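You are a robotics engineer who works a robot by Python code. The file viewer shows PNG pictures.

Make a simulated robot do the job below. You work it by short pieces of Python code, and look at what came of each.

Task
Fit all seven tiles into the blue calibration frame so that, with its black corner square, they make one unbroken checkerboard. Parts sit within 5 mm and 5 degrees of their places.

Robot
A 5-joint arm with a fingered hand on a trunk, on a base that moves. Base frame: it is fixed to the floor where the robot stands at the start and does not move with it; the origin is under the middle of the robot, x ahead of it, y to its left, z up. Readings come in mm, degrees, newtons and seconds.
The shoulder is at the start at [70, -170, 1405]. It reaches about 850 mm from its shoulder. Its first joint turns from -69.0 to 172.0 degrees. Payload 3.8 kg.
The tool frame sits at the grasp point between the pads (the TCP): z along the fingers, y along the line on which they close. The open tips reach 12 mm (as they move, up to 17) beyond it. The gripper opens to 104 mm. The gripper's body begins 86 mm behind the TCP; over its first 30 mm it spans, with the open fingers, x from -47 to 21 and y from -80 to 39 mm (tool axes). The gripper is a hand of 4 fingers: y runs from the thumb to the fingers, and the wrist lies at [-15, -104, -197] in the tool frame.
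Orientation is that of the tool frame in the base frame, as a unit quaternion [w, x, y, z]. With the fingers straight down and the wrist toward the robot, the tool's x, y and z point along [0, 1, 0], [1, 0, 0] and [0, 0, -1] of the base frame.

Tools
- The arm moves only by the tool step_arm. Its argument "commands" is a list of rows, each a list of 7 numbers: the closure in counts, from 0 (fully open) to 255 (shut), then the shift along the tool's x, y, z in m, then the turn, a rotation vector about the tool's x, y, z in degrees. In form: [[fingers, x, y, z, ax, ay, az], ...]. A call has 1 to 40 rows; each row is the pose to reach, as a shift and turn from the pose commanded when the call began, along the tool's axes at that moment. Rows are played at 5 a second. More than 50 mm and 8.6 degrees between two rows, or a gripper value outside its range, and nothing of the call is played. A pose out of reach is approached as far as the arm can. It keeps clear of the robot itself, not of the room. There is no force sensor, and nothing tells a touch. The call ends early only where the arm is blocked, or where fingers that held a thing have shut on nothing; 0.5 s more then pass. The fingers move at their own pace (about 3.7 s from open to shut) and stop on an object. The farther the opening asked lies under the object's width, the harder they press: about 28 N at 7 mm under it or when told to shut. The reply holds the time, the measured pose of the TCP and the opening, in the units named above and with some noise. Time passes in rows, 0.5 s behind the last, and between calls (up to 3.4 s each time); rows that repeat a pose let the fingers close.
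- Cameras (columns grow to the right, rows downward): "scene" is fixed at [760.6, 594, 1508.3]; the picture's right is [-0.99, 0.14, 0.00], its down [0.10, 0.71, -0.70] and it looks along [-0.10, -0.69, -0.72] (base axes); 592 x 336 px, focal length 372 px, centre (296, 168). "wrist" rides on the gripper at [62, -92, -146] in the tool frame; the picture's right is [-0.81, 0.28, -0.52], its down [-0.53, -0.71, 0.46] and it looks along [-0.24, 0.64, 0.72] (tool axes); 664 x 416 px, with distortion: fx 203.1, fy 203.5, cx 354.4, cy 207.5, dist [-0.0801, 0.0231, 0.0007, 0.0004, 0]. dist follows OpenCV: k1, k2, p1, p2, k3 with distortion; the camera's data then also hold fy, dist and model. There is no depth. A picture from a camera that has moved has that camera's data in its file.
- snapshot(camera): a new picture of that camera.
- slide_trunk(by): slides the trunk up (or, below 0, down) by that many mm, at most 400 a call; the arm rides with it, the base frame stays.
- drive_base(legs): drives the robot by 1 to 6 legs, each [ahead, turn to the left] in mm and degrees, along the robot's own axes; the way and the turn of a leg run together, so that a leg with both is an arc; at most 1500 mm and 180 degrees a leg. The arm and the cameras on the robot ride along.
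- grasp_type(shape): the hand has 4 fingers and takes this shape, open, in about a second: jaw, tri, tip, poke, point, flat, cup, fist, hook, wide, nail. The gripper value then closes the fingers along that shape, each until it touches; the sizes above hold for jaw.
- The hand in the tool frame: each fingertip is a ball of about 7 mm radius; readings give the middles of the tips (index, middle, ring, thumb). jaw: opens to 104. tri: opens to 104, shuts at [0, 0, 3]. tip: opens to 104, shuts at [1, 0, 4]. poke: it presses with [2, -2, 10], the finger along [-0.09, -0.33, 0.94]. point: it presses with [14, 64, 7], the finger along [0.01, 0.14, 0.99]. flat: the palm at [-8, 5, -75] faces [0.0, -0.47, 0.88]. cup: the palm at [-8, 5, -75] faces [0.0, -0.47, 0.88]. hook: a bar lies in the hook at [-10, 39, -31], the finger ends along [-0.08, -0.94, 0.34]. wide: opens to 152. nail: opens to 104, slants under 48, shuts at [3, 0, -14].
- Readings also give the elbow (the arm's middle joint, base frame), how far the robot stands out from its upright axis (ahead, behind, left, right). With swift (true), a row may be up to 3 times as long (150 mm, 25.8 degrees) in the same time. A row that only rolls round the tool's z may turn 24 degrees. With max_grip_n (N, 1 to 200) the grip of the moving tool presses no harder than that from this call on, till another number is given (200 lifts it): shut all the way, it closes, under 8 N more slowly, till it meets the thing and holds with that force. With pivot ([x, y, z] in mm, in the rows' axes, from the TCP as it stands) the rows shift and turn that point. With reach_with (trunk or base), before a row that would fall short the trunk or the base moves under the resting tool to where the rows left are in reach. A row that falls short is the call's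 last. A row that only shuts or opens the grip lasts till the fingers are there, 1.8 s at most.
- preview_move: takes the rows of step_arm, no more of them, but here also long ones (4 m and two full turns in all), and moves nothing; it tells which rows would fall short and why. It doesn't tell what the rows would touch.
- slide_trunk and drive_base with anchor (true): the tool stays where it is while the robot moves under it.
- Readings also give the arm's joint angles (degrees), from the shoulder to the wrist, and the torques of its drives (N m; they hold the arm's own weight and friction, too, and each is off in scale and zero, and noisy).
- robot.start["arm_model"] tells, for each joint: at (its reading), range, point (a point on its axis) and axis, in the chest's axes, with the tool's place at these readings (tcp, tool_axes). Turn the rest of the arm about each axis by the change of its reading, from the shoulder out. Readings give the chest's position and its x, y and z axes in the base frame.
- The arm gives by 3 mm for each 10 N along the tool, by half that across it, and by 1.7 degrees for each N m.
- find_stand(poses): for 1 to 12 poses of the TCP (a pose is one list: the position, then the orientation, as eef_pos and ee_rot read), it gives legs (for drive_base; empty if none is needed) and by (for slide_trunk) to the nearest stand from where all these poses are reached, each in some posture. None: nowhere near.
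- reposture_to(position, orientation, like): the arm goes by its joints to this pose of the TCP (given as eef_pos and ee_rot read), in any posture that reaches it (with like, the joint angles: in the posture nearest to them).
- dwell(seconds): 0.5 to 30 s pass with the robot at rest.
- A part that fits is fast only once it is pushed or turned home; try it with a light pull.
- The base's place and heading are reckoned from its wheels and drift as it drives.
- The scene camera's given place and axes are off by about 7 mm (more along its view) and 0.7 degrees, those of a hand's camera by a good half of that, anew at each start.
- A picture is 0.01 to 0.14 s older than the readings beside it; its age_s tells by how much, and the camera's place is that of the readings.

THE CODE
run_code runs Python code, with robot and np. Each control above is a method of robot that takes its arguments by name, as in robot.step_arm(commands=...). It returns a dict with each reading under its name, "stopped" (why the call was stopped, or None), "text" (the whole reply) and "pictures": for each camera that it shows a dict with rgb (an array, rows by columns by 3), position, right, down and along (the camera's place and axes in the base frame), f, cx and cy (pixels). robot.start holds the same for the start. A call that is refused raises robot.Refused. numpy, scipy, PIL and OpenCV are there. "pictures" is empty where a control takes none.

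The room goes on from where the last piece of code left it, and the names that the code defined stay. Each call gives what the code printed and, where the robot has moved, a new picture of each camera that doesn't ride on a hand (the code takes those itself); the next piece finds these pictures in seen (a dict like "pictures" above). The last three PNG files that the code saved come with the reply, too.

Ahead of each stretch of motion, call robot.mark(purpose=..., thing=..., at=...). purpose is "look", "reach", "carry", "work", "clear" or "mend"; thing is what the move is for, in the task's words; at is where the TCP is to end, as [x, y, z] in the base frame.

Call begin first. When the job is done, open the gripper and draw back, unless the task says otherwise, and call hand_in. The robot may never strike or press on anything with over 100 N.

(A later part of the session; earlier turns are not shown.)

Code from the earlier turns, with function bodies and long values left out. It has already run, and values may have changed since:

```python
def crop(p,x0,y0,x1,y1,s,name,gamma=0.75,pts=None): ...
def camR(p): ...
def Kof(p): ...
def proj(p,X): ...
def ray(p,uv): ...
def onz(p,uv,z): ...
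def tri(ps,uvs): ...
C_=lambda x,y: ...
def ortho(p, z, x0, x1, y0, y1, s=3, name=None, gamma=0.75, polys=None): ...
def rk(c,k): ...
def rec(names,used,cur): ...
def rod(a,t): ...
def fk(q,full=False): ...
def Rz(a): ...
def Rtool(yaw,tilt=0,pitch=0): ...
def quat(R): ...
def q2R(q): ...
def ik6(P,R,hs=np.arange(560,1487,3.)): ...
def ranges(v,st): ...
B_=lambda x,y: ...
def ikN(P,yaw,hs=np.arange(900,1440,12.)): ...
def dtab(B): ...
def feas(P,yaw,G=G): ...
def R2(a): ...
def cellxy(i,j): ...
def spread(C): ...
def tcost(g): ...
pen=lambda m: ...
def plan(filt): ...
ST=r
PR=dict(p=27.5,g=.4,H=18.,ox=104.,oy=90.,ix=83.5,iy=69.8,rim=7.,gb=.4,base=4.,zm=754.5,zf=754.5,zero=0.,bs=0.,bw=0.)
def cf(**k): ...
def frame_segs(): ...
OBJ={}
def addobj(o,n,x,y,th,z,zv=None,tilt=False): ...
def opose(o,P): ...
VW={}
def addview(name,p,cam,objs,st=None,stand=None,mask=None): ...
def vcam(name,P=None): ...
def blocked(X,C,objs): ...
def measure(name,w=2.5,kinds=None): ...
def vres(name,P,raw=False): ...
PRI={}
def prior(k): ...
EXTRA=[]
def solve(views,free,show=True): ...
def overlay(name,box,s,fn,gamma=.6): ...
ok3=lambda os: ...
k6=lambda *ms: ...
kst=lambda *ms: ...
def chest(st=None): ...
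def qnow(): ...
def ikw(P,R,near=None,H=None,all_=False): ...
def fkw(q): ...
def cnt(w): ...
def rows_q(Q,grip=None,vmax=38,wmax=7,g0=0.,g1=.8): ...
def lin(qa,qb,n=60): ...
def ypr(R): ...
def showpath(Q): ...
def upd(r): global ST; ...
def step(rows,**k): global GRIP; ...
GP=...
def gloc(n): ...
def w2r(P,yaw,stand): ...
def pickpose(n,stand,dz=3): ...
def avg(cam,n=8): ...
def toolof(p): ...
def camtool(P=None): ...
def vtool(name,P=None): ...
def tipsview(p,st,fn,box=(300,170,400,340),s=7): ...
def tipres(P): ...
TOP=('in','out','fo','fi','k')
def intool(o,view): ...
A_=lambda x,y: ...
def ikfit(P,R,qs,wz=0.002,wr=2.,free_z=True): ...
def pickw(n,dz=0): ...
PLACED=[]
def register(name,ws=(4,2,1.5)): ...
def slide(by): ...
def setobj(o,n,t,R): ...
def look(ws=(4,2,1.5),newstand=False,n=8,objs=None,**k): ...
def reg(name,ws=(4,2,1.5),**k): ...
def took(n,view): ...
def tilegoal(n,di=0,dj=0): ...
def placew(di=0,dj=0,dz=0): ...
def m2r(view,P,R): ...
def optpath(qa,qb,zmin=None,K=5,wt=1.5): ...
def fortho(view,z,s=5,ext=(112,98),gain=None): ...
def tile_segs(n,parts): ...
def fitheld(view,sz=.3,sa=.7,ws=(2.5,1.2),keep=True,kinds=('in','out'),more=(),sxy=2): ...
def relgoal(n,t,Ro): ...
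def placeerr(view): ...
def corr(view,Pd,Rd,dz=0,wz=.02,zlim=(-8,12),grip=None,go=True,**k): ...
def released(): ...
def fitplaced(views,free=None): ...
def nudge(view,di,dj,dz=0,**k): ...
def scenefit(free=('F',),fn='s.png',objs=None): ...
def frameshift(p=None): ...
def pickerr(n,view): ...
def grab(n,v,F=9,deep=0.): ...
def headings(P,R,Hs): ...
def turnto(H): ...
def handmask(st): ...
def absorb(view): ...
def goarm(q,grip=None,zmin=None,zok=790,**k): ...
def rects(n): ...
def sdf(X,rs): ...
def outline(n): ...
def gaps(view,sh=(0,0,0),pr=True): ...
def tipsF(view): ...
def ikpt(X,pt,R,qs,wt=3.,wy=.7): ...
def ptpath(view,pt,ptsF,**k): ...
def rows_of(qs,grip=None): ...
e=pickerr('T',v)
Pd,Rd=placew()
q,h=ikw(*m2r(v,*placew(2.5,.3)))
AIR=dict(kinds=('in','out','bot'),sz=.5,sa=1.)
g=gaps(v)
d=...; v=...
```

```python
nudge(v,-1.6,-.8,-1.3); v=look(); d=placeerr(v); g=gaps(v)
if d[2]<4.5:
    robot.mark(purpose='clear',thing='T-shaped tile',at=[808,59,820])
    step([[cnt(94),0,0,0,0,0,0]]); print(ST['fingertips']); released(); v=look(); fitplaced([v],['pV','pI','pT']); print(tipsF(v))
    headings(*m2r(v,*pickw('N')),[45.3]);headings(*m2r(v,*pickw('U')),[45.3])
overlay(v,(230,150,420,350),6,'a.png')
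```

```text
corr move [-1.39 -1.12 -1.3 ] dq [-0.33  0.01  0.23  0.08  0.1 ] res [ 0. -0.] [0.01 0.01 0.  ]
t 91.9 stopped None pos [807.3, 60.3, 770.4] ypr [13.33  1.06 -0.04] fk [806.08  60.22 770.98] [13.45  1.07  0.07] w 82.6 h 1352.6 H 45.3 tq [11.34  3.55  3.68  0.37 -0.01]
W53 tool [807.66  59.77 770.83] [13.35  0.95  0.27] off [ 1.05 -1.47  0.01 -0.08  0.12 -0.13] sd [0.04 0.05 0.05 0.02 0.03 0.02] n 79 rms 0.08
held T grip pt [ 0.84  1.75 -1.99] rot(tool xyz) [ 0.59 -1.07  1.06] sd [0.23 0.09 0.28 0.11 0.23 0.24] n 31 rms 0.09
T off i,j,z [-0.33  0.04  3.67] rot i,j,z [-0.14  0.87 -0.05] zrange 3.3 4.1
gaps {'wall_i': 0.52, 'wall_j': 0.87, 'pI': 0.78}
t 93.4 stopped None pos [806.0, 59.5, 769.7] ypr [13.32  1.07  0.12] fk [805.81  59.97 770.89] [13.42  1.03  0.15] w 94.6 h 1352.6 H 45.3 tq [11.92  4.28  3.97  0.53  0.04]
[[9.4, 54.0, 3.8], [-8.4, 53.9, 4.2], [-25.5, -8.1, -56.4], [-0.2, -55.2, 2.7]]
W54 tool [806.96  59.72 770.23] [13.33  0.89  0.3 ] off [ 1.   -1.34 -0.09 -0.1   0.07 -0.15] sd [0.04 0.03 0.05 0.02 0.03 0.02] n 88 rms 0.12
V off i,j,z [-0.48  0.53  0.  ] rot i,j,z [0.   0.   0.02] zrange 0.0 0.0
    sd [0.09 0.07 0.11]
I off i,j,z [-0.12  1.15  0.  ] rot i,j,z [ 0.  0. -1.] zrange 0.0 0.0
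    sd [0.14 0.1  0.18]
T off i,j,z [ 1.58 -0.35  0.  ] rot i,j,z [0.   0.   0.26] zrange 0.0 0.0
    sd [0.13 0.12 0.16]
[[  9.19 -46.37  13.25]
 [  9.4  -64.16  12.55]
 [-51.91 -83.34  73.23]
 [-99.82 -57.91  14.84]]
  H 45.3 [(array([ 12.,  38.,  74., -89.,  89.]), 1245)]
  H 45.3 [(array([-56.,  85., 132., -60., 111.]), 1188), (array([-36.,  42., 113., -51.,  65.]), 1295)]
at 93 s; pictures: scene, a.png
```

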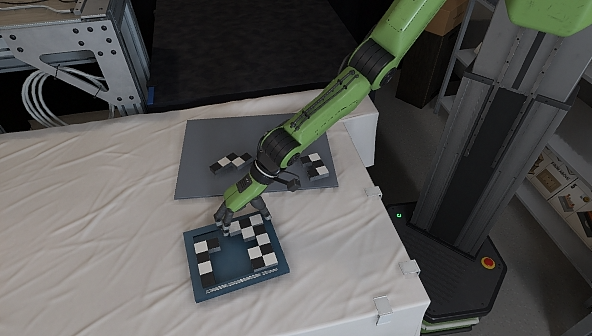

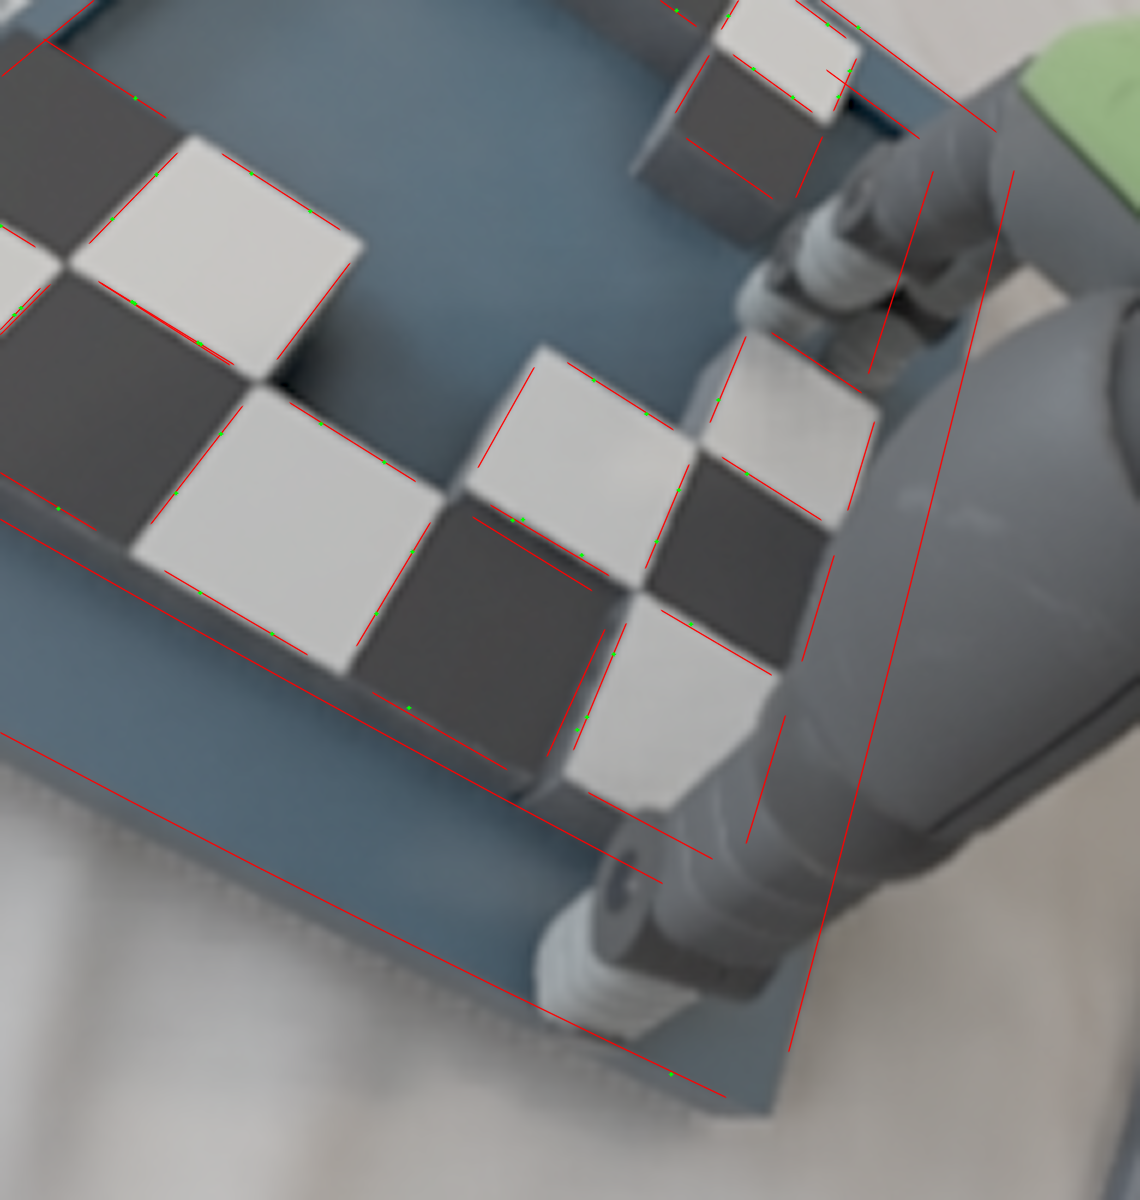

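```python
def flat(o,views):
    old=dict(PR);ob=OBJ[o];E=EXTRA[:];EXTRA[:]=[]; setobj(o,o[1]+'h',*opose(o,PR)); ks=[o+'.'+k for k in 'xyztab']
    for k in ks: PRI[k]=(PR[k],4)
    for w in(2.5,1.2):
        for n in views: measure(n,w,TOP)
        sd=solve(views,ks,False)
    d=relgoal(o[1],*opose(o,PR)); print('   6dof sd',np.array(list(sd.values()))); OBJ[o]=ob;PR.update(old);EXTRA[:]=E
    for n in views: measure(n,1.2,TOP)
    return d
d=flat('pT',[v])
if d[2]<1.5:
    robot.mark(purpose='work',thing='T-shaped tile',at=[802,59,771])
    nudge(v,-5,0,1.5); v=look(); fitplaced([v],['pV','pI','pT']); print(tipsF(v))
overlay(v,(230,150,420,350),6,'a.png')
```

```text
T off i,j,z [-0.48  0.07  2.18] rot i,j,z [-0.8   3.19 -0.52] zrange 0.7 3.8
   6dof sd [0.84 0.09 1.05 0.19 0.62 0.35]
at 93 s; pictures: a.png
```

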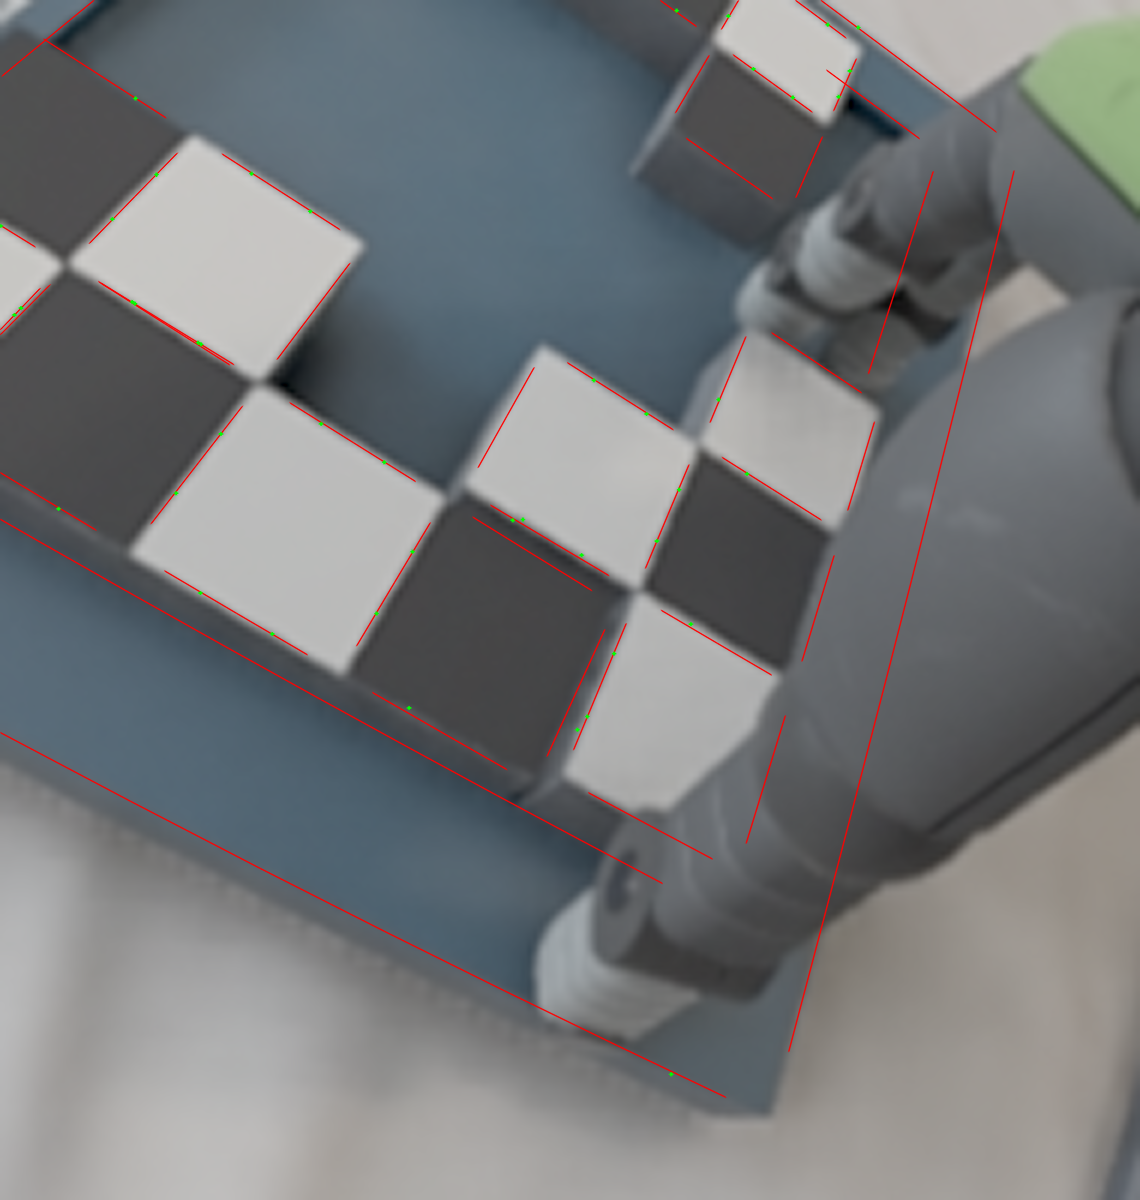

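```python
Sx=avg('scene',8); crop(Sx,205,190,290,285,12,'a.png',gamma=.6)
crop(VW[v]['p'],285,235,375,325,12,'b.png',gamma=.45)
addview('Sa',Sx,'s',['F']+PLACED); d=flat('pT',[v,'Sa'])
```

```text
T off i,j,z [-0.65  0.1   2.38] rot i,j,z [-0.91  3.33 -0.58] zrange 0.9 4.1
   6dof sd [0.08 0.07 0.1  0.08 0.15 0.18]
at 93 s; pictures: a.png, b.png
```

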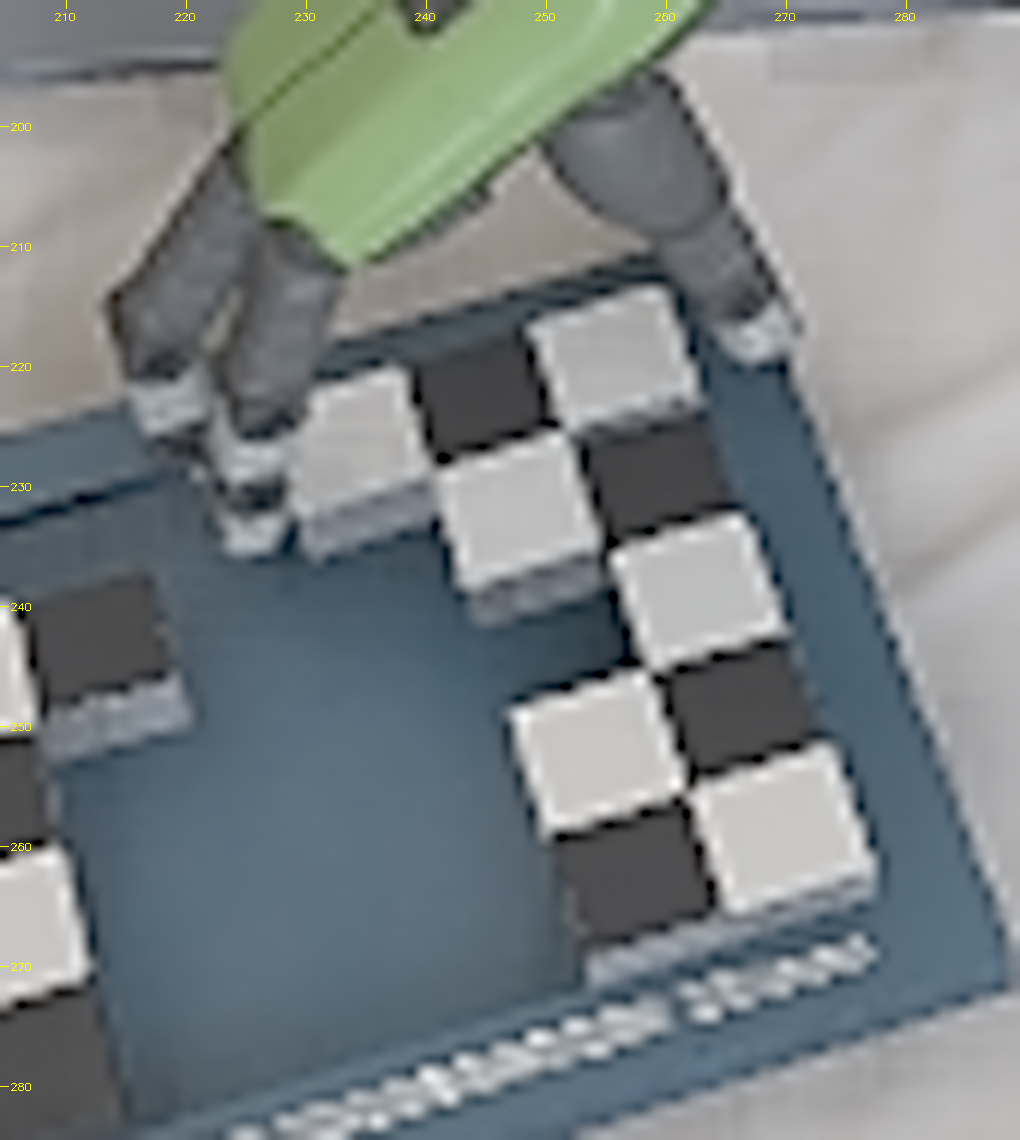

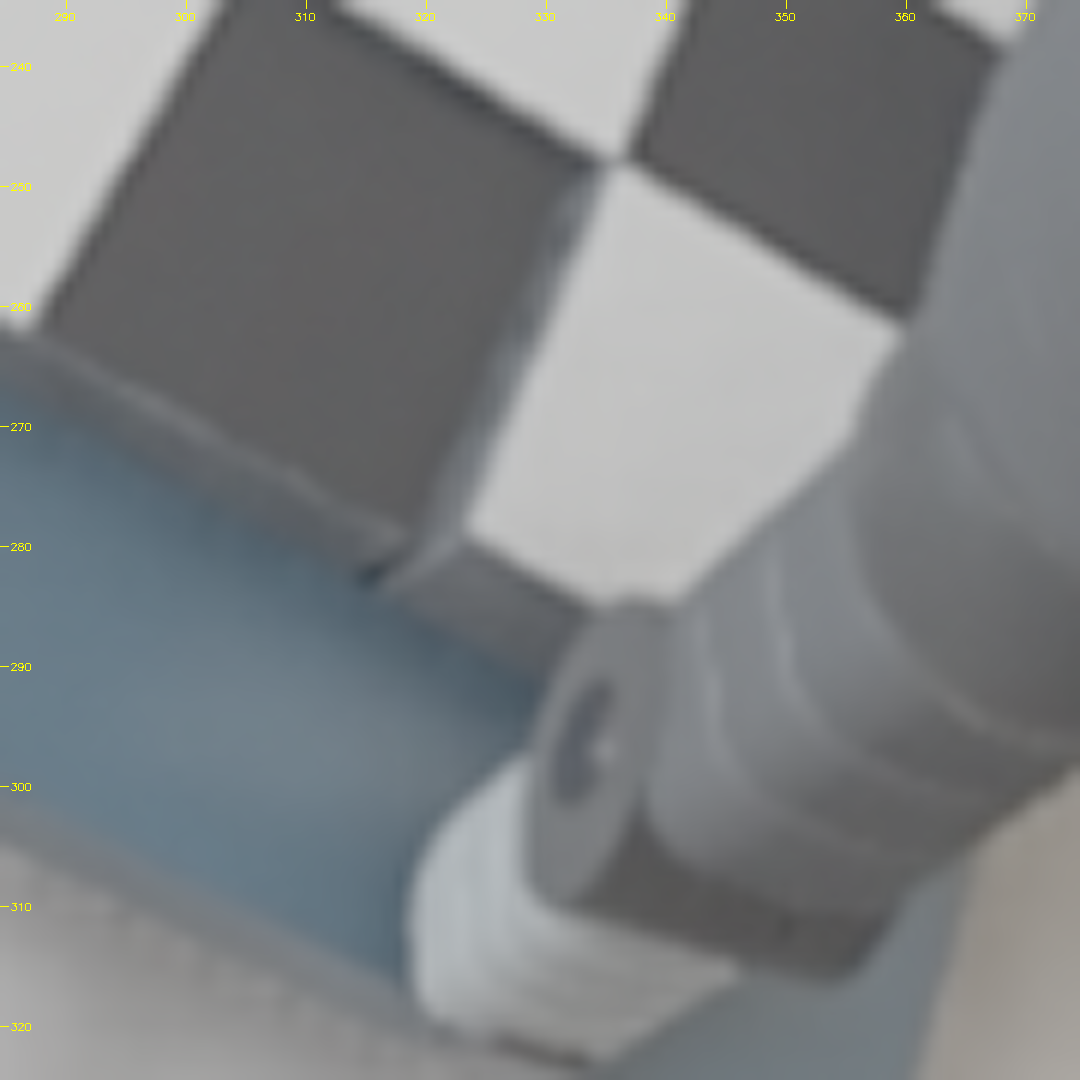

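```python
qs=ptpath(v,np.array([-.2,-55.2,2.7]),[(-99,-58,22),(-96,-58,31),(-88,-59,35),(-78,-59,34),(-75,-59,30),(-75,-59,27),(-75,-59,24.5),(-75,-59,23)])
robot.mark(purpose='mend',thing='T-shaped tile',at=[831,65,779])
step(rows_of(qs)); v=look(); print(tipsF(v))
addview('Sa',avg('scene',8),'s',['F']+PLACED); d=flat('pT',[v,'Sa'])
crop(VW['Sa']['p'],195,190,290,285,10,'a.png',gamma=.6); overlay(v,(230,150,420,350),6,'b.png')
```

```text
(-99, -58, 22) [ 21.3  18.4  54.9 -44.2  30.9] [806.7  59.6 778.1] [12.96  0.9   0.32] [-0.  0. -0.]
(-96, -58, 31) [ 21.3  18.7  56.6 -46.2  31.4] [809.8  59.7 787.1] [12.39  0.85  0.29] [-0.  0. -0.]
(-88, -59, 35) [ 22.8  19.   55.  -46.1  31.4] [817.9  59.9 791.1] [11.8   0.8   0.25] [-0.  0. -0.]
(-78, -59, 34) [ 25.2  19.   50.8 -44.2  30.8] [827.7  61.9 790.1] [11.59  0.78  0.25] [-0.  0. -0.]
(-75, -59, 30) [ 26.4  18.9  48.1 -42.6  30.3] [830.6  62.7 786.1] [11.74  0.79  0.26] [-0.  0. -0.]
(-75, -59, 27) [ 26.7  18.8  46.9 -41.7  30.1] [830.6  62.8 783.1] [11.9   0.81  0.27] [-0.  0. -0.]
(-75, -59, 24.5) [ 27.   18.7  46.  -41.   29.9] [830.6  62.9 780.6] [12.03  0.82  0.27] [-0.  0. -0.]
(-75, -59, 23) [ 27.1  18.6  45.4 -40.5  29.8] [830.6  63.  779.1] [12.11  0.83  0.28] [-0.  0. -0.]
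t 95.3 stopped None pos [832.9, 61.7, 778.5] ypr [12.34  0.75  0.16] fk [831.38  62.37 779.07] [12.29  0.74  0.08] w 94.9 h 1352.6 H 45.3 tq [12.74  3.64  4.23  0.42  0.  ]
W55 tool [832.75  62.59 779.09] [12.22  0.75  0.27] off [ 0.68 -0.77 -0.23 -0.12  0.07 -0.13] sd [0.02 0.03 0.04 0.02 0.03 0.01] n 107 rms 0.12
[[ 35.28 -50.04  22.02]
 [ 35.14 -67.83  21.39]
 [-26.62 -85.59  82.05]
 [-73.93 -59.41  23.5 ]]
T off i,j,z [-0.16  0.26 -0.18] rot i,j,z [ 0.46 -0.04 -0.46] zrange -0.3 -0.0
   6dof sd [0.07 0.07 0.12 0.07 0.14 0.21]
at 95 s; pictures: scene, a.png, b.png
```

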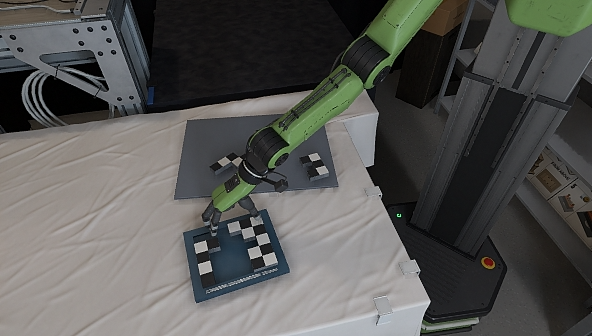

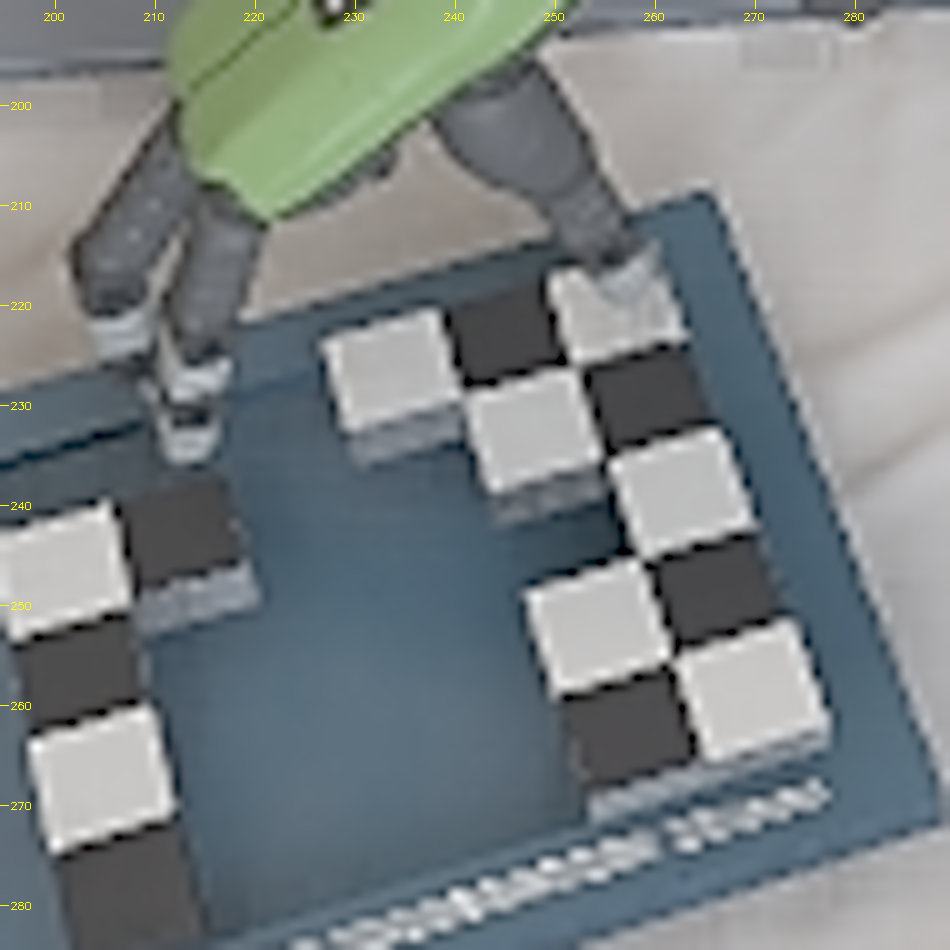

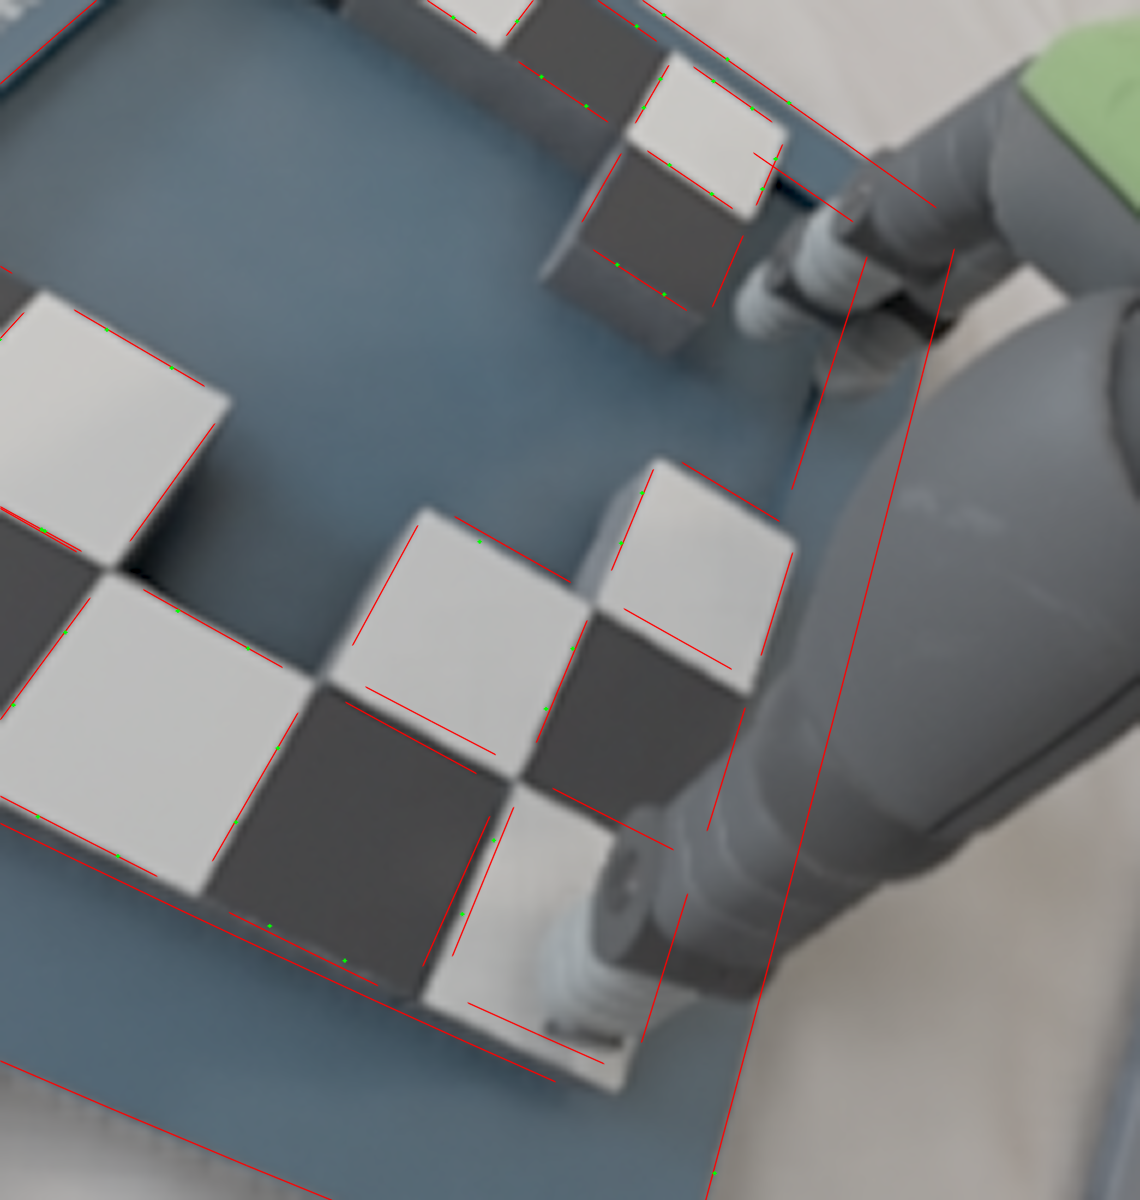

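```python
t,R=tilegoal('T'); PR['pT.x'],PR['pT.y']=t[:2]; PR['pT.t']=PR['F.t']+90-.4; fitplaced([v]); absorb(v)
GP['N']=((3.12,.5),-90,0)
Pd,Rd=pickw('N'); q,h=ikw(*m2r(v,Pd,Rd)); print(q,h)
def goarm(q,grip=None,zmin=None,zok=790,rise=0,g0=0,**k):
    qa=qnow();pre=np.zeros((0,5))
    if rise:
        p,R=fkw(qa); q1=ikpt(p+[0,0,rise],np.zeros(3),R,qa); pre=lin(qa,q1,8)[:-1]; qa=q1
    Q=optpath(qa,q,zmin,**k); rows=rows_q(np.vstack([pre,Q]),grip,g0=g0); pv=robot.preview_move(commands=rows)['text']
    zs=[fkw(a)[0][2] for a in Q]; tl=max(np.degrees(np.arccos(-fkw(a)[1][2,2])) for a in Q)
    print('rows',len(rows),'zmin %.0f'%min(zs),'tilt %.0f'%tl,pv.split('\n')[0])
    assert pv.startswith('every') and min(zs)>zok
    return step(rows)
robot.mark(purpose='reach',thing='N-shaped tile',at=[float(x) for x in Pd])
goarm(q,cnt(70),rise=25,g0=.2); v=look(); e=pickerr('N',v); print(ST['fingertips'])
if abs(e[0])<2.5 and abs(e[1]+.7)<2:
    slide(-e[2]-.2); v=look(); e=pickerr('N',v)
overlay(v,(200,100,500,380),4,'a.png')
```

```text
L off i,j,z [0.3  0.47 0.  ] rot i,j,z [ 0.    0.   -0.01] zrange 0.0 0.0
    sd [0.12 0.07 0.14]
V off i,j,z [-0.55  0.54  0.  ] rot i,j,z [0.   0.   0.02] zrange 0.0 0.0
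    sd [0.1  0.07 0.1 ]
I off i,j,z [-0.16  1.19  0.  ] rot i,j,z [ 0.    0.   -0.99] zrange 0.0 0.0
    sd [0.12 0.1  0.15]
T off i,j,z [-0.28  0.29  0.  ] rot i,j,z [ 0.    0.   -0.51] zrange 0.0 0.0
    sd [0.08 0.1  0.09]
[ 12.95  38.14  73.5  -89.07  89.03] 1242.3575148822954
rows 13 zmin 804 tilt 1 every row is in reach
t 98.4 stopped None pos [833.2, -166.7, 876.9] ypr [-53.53   0.22  -0.07] fk [ 831.73 -165.71  877.43] [-53.45   0.07   0.05] w 70.7 h 1352.6 H 45.3 tq [8.95 7.52 3.15 0.07 0.  ]
W56 tool [ 832.83 -166.76  877.08] [-53.42   0.14   0.18] off [ 0.28 -0.47 -1.65  0.08  0.02  0.22] sd [0.22 0.22 0.13 0.09 0.1  0.03] n 51 rms 0.09
grip point (top) from tcp [  0.62  -1.36 110.12] yaw err -0.02 tilt [0.14 0.18]
[[9.6, 41.9, 3.9], [-8.8, 42.3, 3.9], [-24.3, -7.2, -54.9], [0.4, -41.6, 2.7]]
t 100.2 stopped None pos [833.6, -165.9, 766.9] ypr [-53.38  -0.07   0.14] fk [ 832.54 -166.39  766.24] [-53.37   0.1    0.05] w 70.7 h 1241.5 H 45.3 tq [8.31 7.66 3.77 0.02 0.04]
W57 tool [ 833.41 -166.43  766.74] [-53.39   0.03   0.24] off [ 0.7  -1.36 -0.06  0.06  0.05  0.25] sd [0.04 0.09 0.12 0.08 0.07 0.04] n 47 rms 0.15
grip point (top) from tcp [-0.04 -1.44 -0.21] yaw err -0.05 tilt [0.03 0.24]
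at 100 s; pictures: scene, a.png
```

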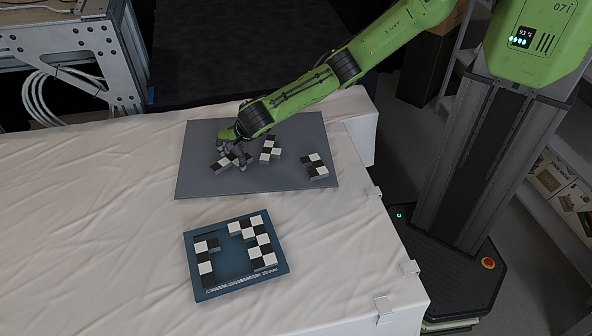

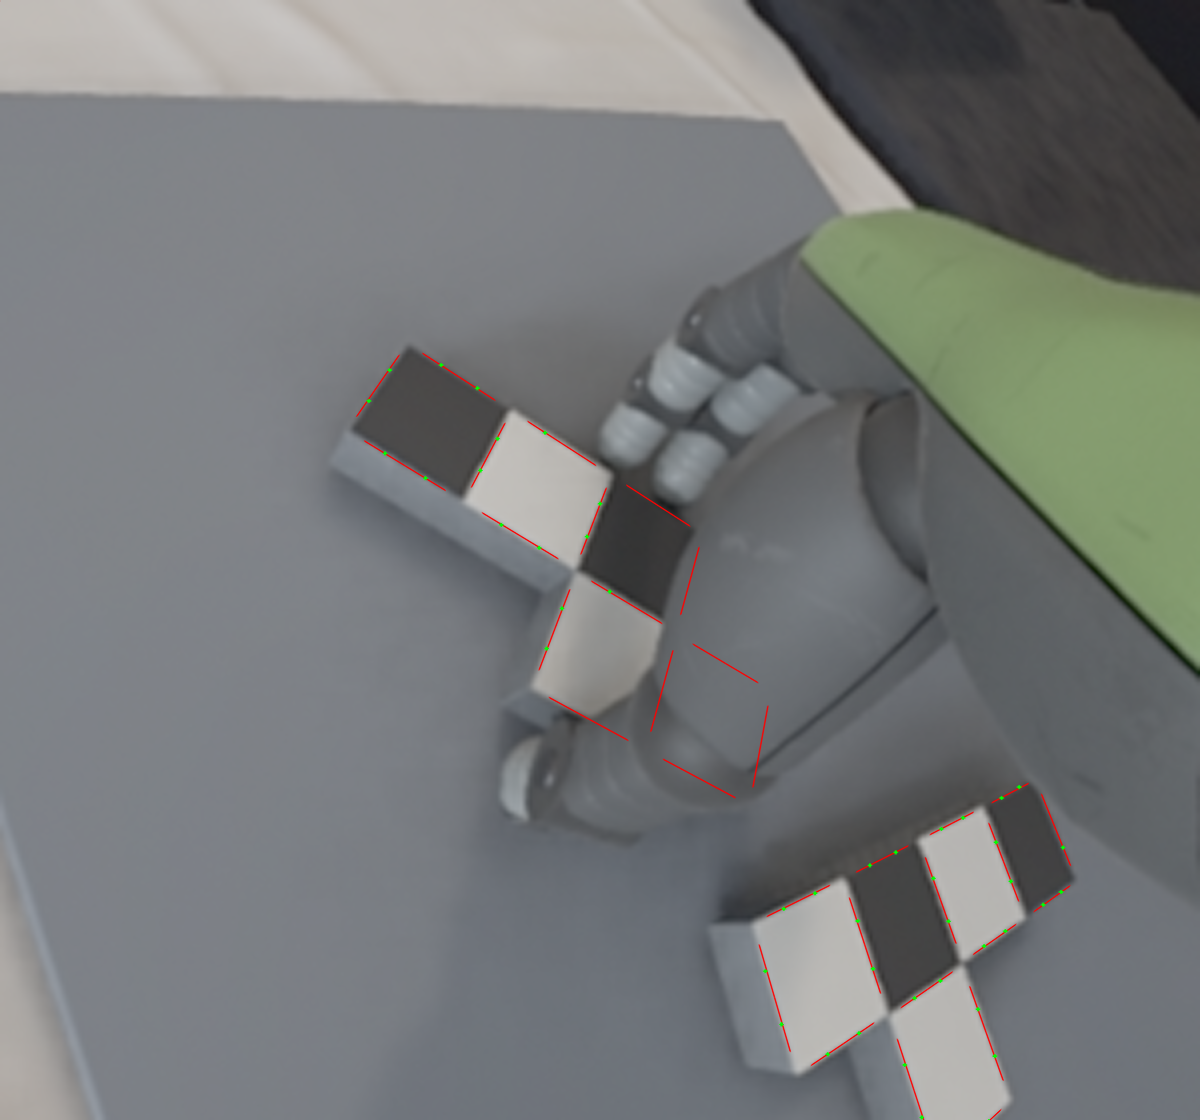

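```python
step([[255,0,0,0,0,0,0]],max_grip_n=10); print(ST['fingertips']); took('N',v); v=look()
Pd,Rd=placew()
robot.mark(purpose='carry',thing='N-shaped tile',at=[float(x) for x in Pd])
assert ST['grip_width']>46
slide(42); v=look(**AIR); print(ST['fingertips']); overlay(v,(260,160,420,340),6,'a.png')
headings(*m2r(v,*placew()),np.arange(70,77))
```

```text
t 101.9 stopped None pos [833.7, -166.4, 765.4] ypr [-53.38  -0.07   0.14] fk [ 831.61 -166.26  764.66] [-53.43   0.04   0.14] w 49.2 h 1241.4 H 45.3 tq [8.92 8.2  3.38 0.07 0.01]
[[9.1, 30.0, 3.7], [-8.8, 30.4, 3.5], [-25.3, -6.3, -59.6], [-0.7, -36.0, 3.6]]
W58 tool [ 832.77 -166.76  765.54] [-53.51   0.01   0.37] off [-0.42 -1.58  0.07  0.09  0.14 -0.02] sd [0.16 0.21 0.42 0.09 0.13 0.06] n 31 rms 0.11
held N grip pt [ 0.13 -2.48 -0.43] rot(tool xyz) [-0.91 -0.11  0.12] sd [0.09 0.17 0.25 0.11 0.18 0.19] n 41 rms 0.07
t 103.0 stopped None pos [833.1, -167.0, 805.8] ypr [-53.38  -0.07   0.14] fk [ 832.5  -166.66  806.98] [-53.43  -0.07   0.14] w 48.8 h 1284.1 H 45.3 tq [9.97 8.79 3.98 0.04 0.03]
W59 tool [ 832.49 -166.82  806.68] [-53.47  -0.07   0.4 ] off [-0.82 -1.21 -0.55  0.15  0.08 -0.07] sd [0.17 0.25 0.5  0.11 0.15 0.08] n 27 rms 0.08
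held N grip pt [ 0.22 -3.12 -0.42] rot(tool xyz) [-1.37 -1.01  0.12] sd [0.1  0.18 0.3  0.13 0.18 0.22] n 55 rms 0.12
[[9.5, 29.5, 4.2], [-7.6, 29.0, 4.7], [-25.4, -3.7, -65.5], [-0.7, -36.0, 3.6]]
  H 70 [(array([  38.,   44.,   45., -107.,  113.]), 1159)]
  H 71 [(array([  38.,   43.,   39., -101.,  114.]), 1189)]
  H 72 [(array([ 38.,  43.,  34., -97., 115.]), 1208)]
  H 73 [(array([ 39.,  43.,  29., -93., 116.]), 1222)]
  H 74 [(array([ 39.,  44.,  25., -90., 116.]), 1232)]
  H 75 [(array([ 40.,  44.,  21., -87., 116.]), 1239)]
  H 76 [(array([ 41.,  45.,  18., -85., 116.]), 1244)]
at 103 s; pictures: scene, a.png
```

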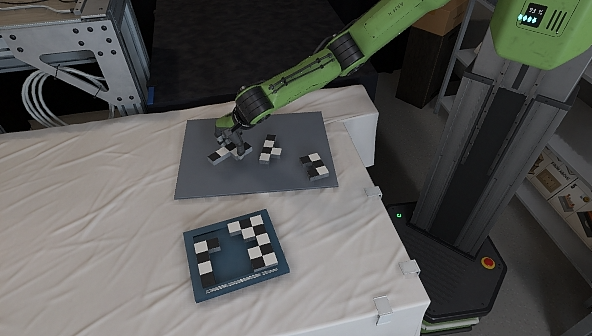

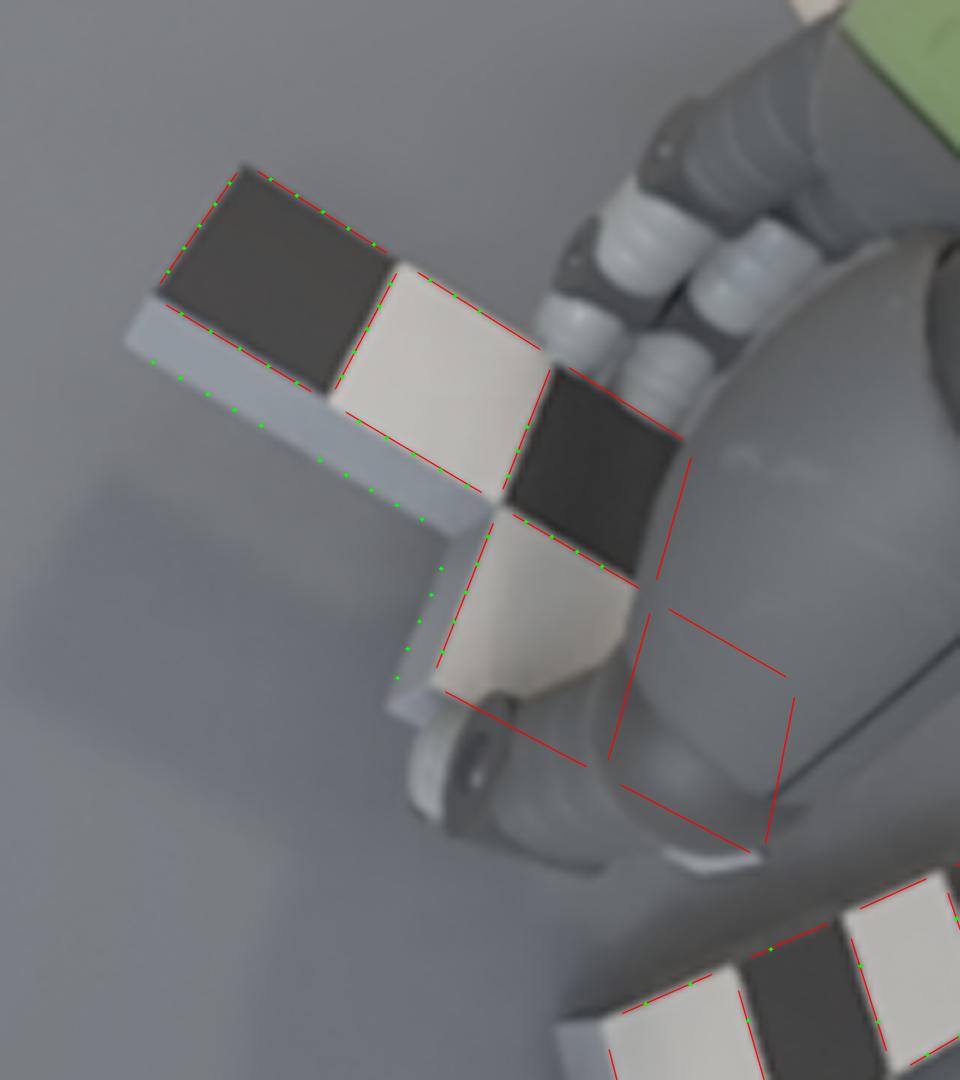

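```python
turnto(72.2); v=look(ws=(6,4,2,1.5),newstand=True,**AIR); absorb(v); vA=v
q,h=ikw(*m2r(v,*placew(0,0))); print(q,h)
goarm(q); v=look(**AIR); d=placeerr(v); fitplaced([vA,v]); gaps(v)
def bestshift(view):
    from scipy.optimize import minimize
    r=minimize(lambda s:-min(gaps(view,s,False).values()),np.r_[-placeerr(view)[:2],0],method='Nelder-Mead',options=dict(xatol=.02,fatol=.01,initial_simplex=None)); print('best shift',r.x,'gap',-r.fun); return r.x
bestshift(v)
overlay(v,(200,120,500,416),4,'a.png')
```

```text
t 104.8 stopped None pos [794.3, 157.0, 808.3] ypr [-26.66   0.06   0.1 ] fk [794.13 155.67 808.66] [-26.6    0.01   0.06] w 48.6 h 1284.0 H 71.9 tq [9.88 7.85 3.41 0.17 0.02]
W60 tool [795.13 153.99 808.24] [-26.83  -0.09   0.11] off [ 0.24 -3.19  0.57 -0.02 -0.03 -0.08] sd [0.06 0.05 0.1  0.05 0.05 0.03] n 70 rms 0.14
held N grip pt [ 0.21 -2.98 -0.32] rot(tool xyz) [-1.37 -1.14  0.44] sd [0.18 0.15 0.32 0.14 0.19 0.23] n 55 rms 0.32
[ 37.98  42.87  33.85 -96.42 115.17] 1210.2039924109506
rows 10 zmin 809 tilt 2 every row is in reach
t 107.9 stopped None pos [862.9, 86.5, 842.5] ypr [-77.15   0.84   1.29] fk [863.46  86.21 842.47] [-77.06   0.97   1.38] w 48.5 h 1284.0 H 71.9 tq [10.79  8.05  3.26 -0.17  0.  ]
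W61 tool [863.84  84.7  842.65] [-77.26   0.85   1.37] off [ 0.56  0.8   0.29 -0.19  0.05 -0.05] sd [0.09 0.13 0.13 0.08 0.06 0.02] n 77 rms 0.12
held N grip pt [ 0.25 -3.25 -1.11] rot(tool xyz) [-0.68 -0.09  0.75] sd [0.04 0.19 0.3  0.13 0.19 0.22] n 53 rms 0.23
N off i,j,z [-0.57  0.95 74.78] rot i,j,z [ 0.7  -0.75 -0.35] zrange 74.5 75.2
L off i,j,z [0.25 0.42 0.  ] rot i,j,z [ 0.    0.   -0.05] zrange 0.0 0.0
    sd [0.06 0.05 0.07]
V off i,j,z [-0.43  0.75  0.  ] rot i,j,z [ 0.    0.   -0.26] zrange 0.0 0.0
    sd [0.05 0.06 0.14]
I off i,j,z [-0.04  1.27  0.  ] rot i,j,z [ 0.    0.   -0.64] zrange 0.0 0.0
    sd [0.15 0.1  0.21]
T off i,j,z [-0.14  0.42  0.  ] rot i,j,z [ 0.    0.   -0.73] zrange 0.0 0.0
    sd [0.41 0.14 0.7 ]
gaps {'wall_i': 1.44, 'wall_j': 1.39, 'pL': 0.56, 'pT': 0.33}
N off i,j,z [-0.59  0.94 74.71] rot i,j,z [ 0.72 -0.75 -0.4 ] zrange 74.4 75.2
best shift [ 0.55 -0.39  0.  ] gap 0.8884834581262027
at 108 s; pictures: scene, a.png
```

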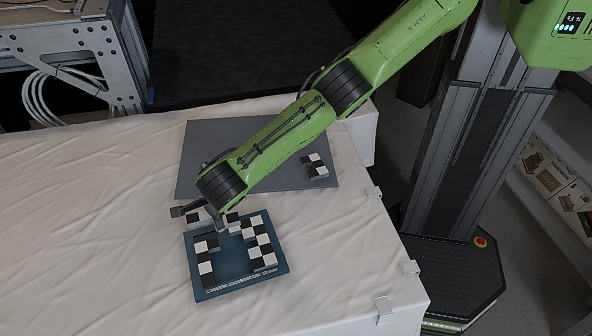

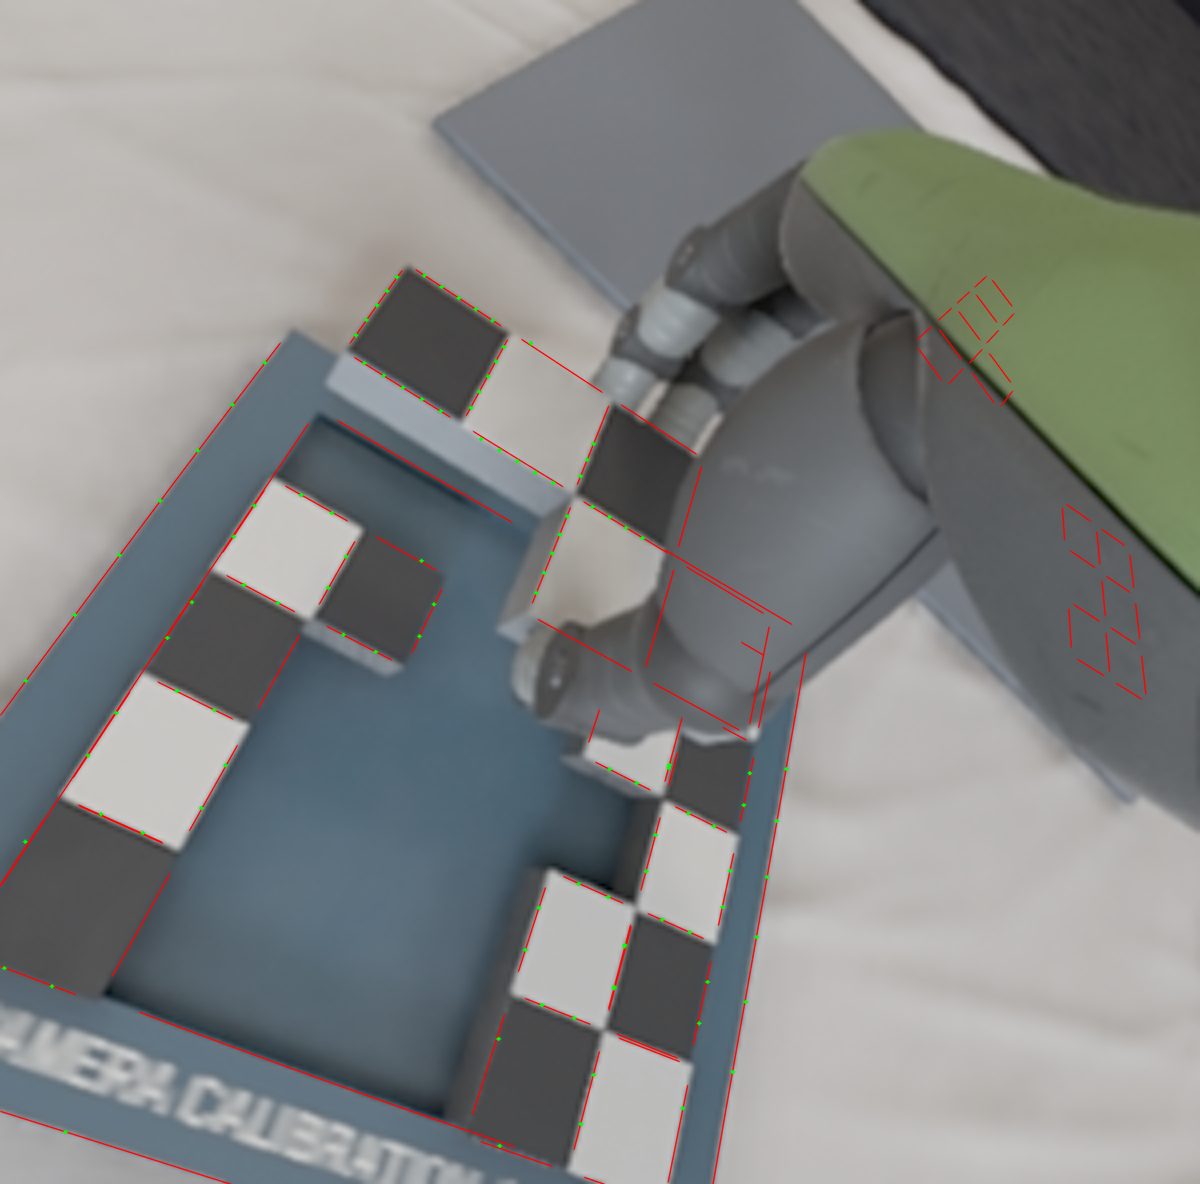

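```python
vB=v
slide(-(d[2]-21)); v=look(**AIR); fitplaced(['W55',vA,vB,v]); d=placeerr(v); g=gaps(v)
if min(g.values())<.5:
    corr(v,*placew(0.05,.45),zlim=(-2,4)); v=look(**AIR); d=placeerr(v); g=gaps(v)
overlay(v,(230,150,460,380),5,'a.png')
```

```text
t 109.2 stopped None pos [863.3, 87.4, 788.5] ypr [-77.15   0.84   1.29] fk [863.64  87.32 790.5 ] [-77.12   1.06   1.34] w 48.5 h 1229.5 H 71.9 tq [11.24  7.65  3.07 -0.1   0.01]
W62 tool [863.54  85.1  790.34] [-77.31   1.     1.33] off [ 0.04 -0.2   0.21 -0.1  -0.11 -0.05] sd [0.04 0.04 0.09 0.06 0.05 0.02] n 73 rms 0.14
held N grip pt [-0.01 -3.03 -0.51] rot(tool xyz) [-0.77 -0.36  0.06] sd [0.05 0.2  0.31 0.13 0.18 0.21] n 55 rms 0.19
L off i,j,z [0.24 0.43 0.  ] rot i,j,z [ 0.    0.   -0.06] zrange 0.0 0.0
    sd [0.04 0.03 0.05]
V off i,j,z [-0.43  0.69  0.  ] rot i,j,z [ 0.    0.   -0.06] zrange 0.0 0.0
    sd [0.04 0.04 0.07]
I off i,j,z [-0.02  1.3   0.  ] rot i,j,z [ 0.    0.   -0.61] zrange 0.0 0.0
    sd [0.08 0.05 0.12]
T off i,j,z [-0.18  0.44  0.  ] rot i,j,z [ 0.    0.   -0.51] zrange 0.0 0.0
    sd [0.05 0.06 0.08]
N off i,j,z [-1.03  1.23 21.87] rot i,j,z [ 0.51 -0.64  0.3 ] zrange 21.6 22.3
gaps {'wall_i': 1.77, 'wall_j': 1.97, 'pL': -0.11, 'pT': -0.28}
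corr move [ 0.96 -0.64  4.04] dq [ 0.52  0.28 -0.23 -0.49 -0.5 ] res [-0.39 -0.32] [ 0.59 -0.15  0.14]
t 109.8 stopped None pos [864.1, 85.1, 792.7] ypr [-77.15   0.71   1.19] fk [865.38  87.24 794.96] [-77.17   1.02   1.3 ] w 48.5 h 1229.5 H 71.9 tq [11.35  8.21  3.46 -0.2   0.  ]
W63 tool [864.77  84.83 794.09] [-77.33   0.88   1.22] off [-0.93  0.08 -0.97 -0.13  0.05 -0.02] sd [0.04 0.04 0.09 0.06 0.04 0.02] n 74 rms 0.13
held N grip pt [-0.02 -2.97 -0.43] rot(tool xyz) [-0.78 -0.23 -0.03] sd [0.05 0.2  0.31 0.13 0.18 0.21] n 55 rms 0.20
N off i,j,z [ 0.11  0.64 25.51] rot i,j,z [ 0.44 -0.65  0.36] zrange 25.2 25.9
gaps {'wall_i': 0.6, 'wall_j': 1.35, 'pL': 0.43, 'pT': 0.82}
at 110 s; pictures: scene, a.png
```

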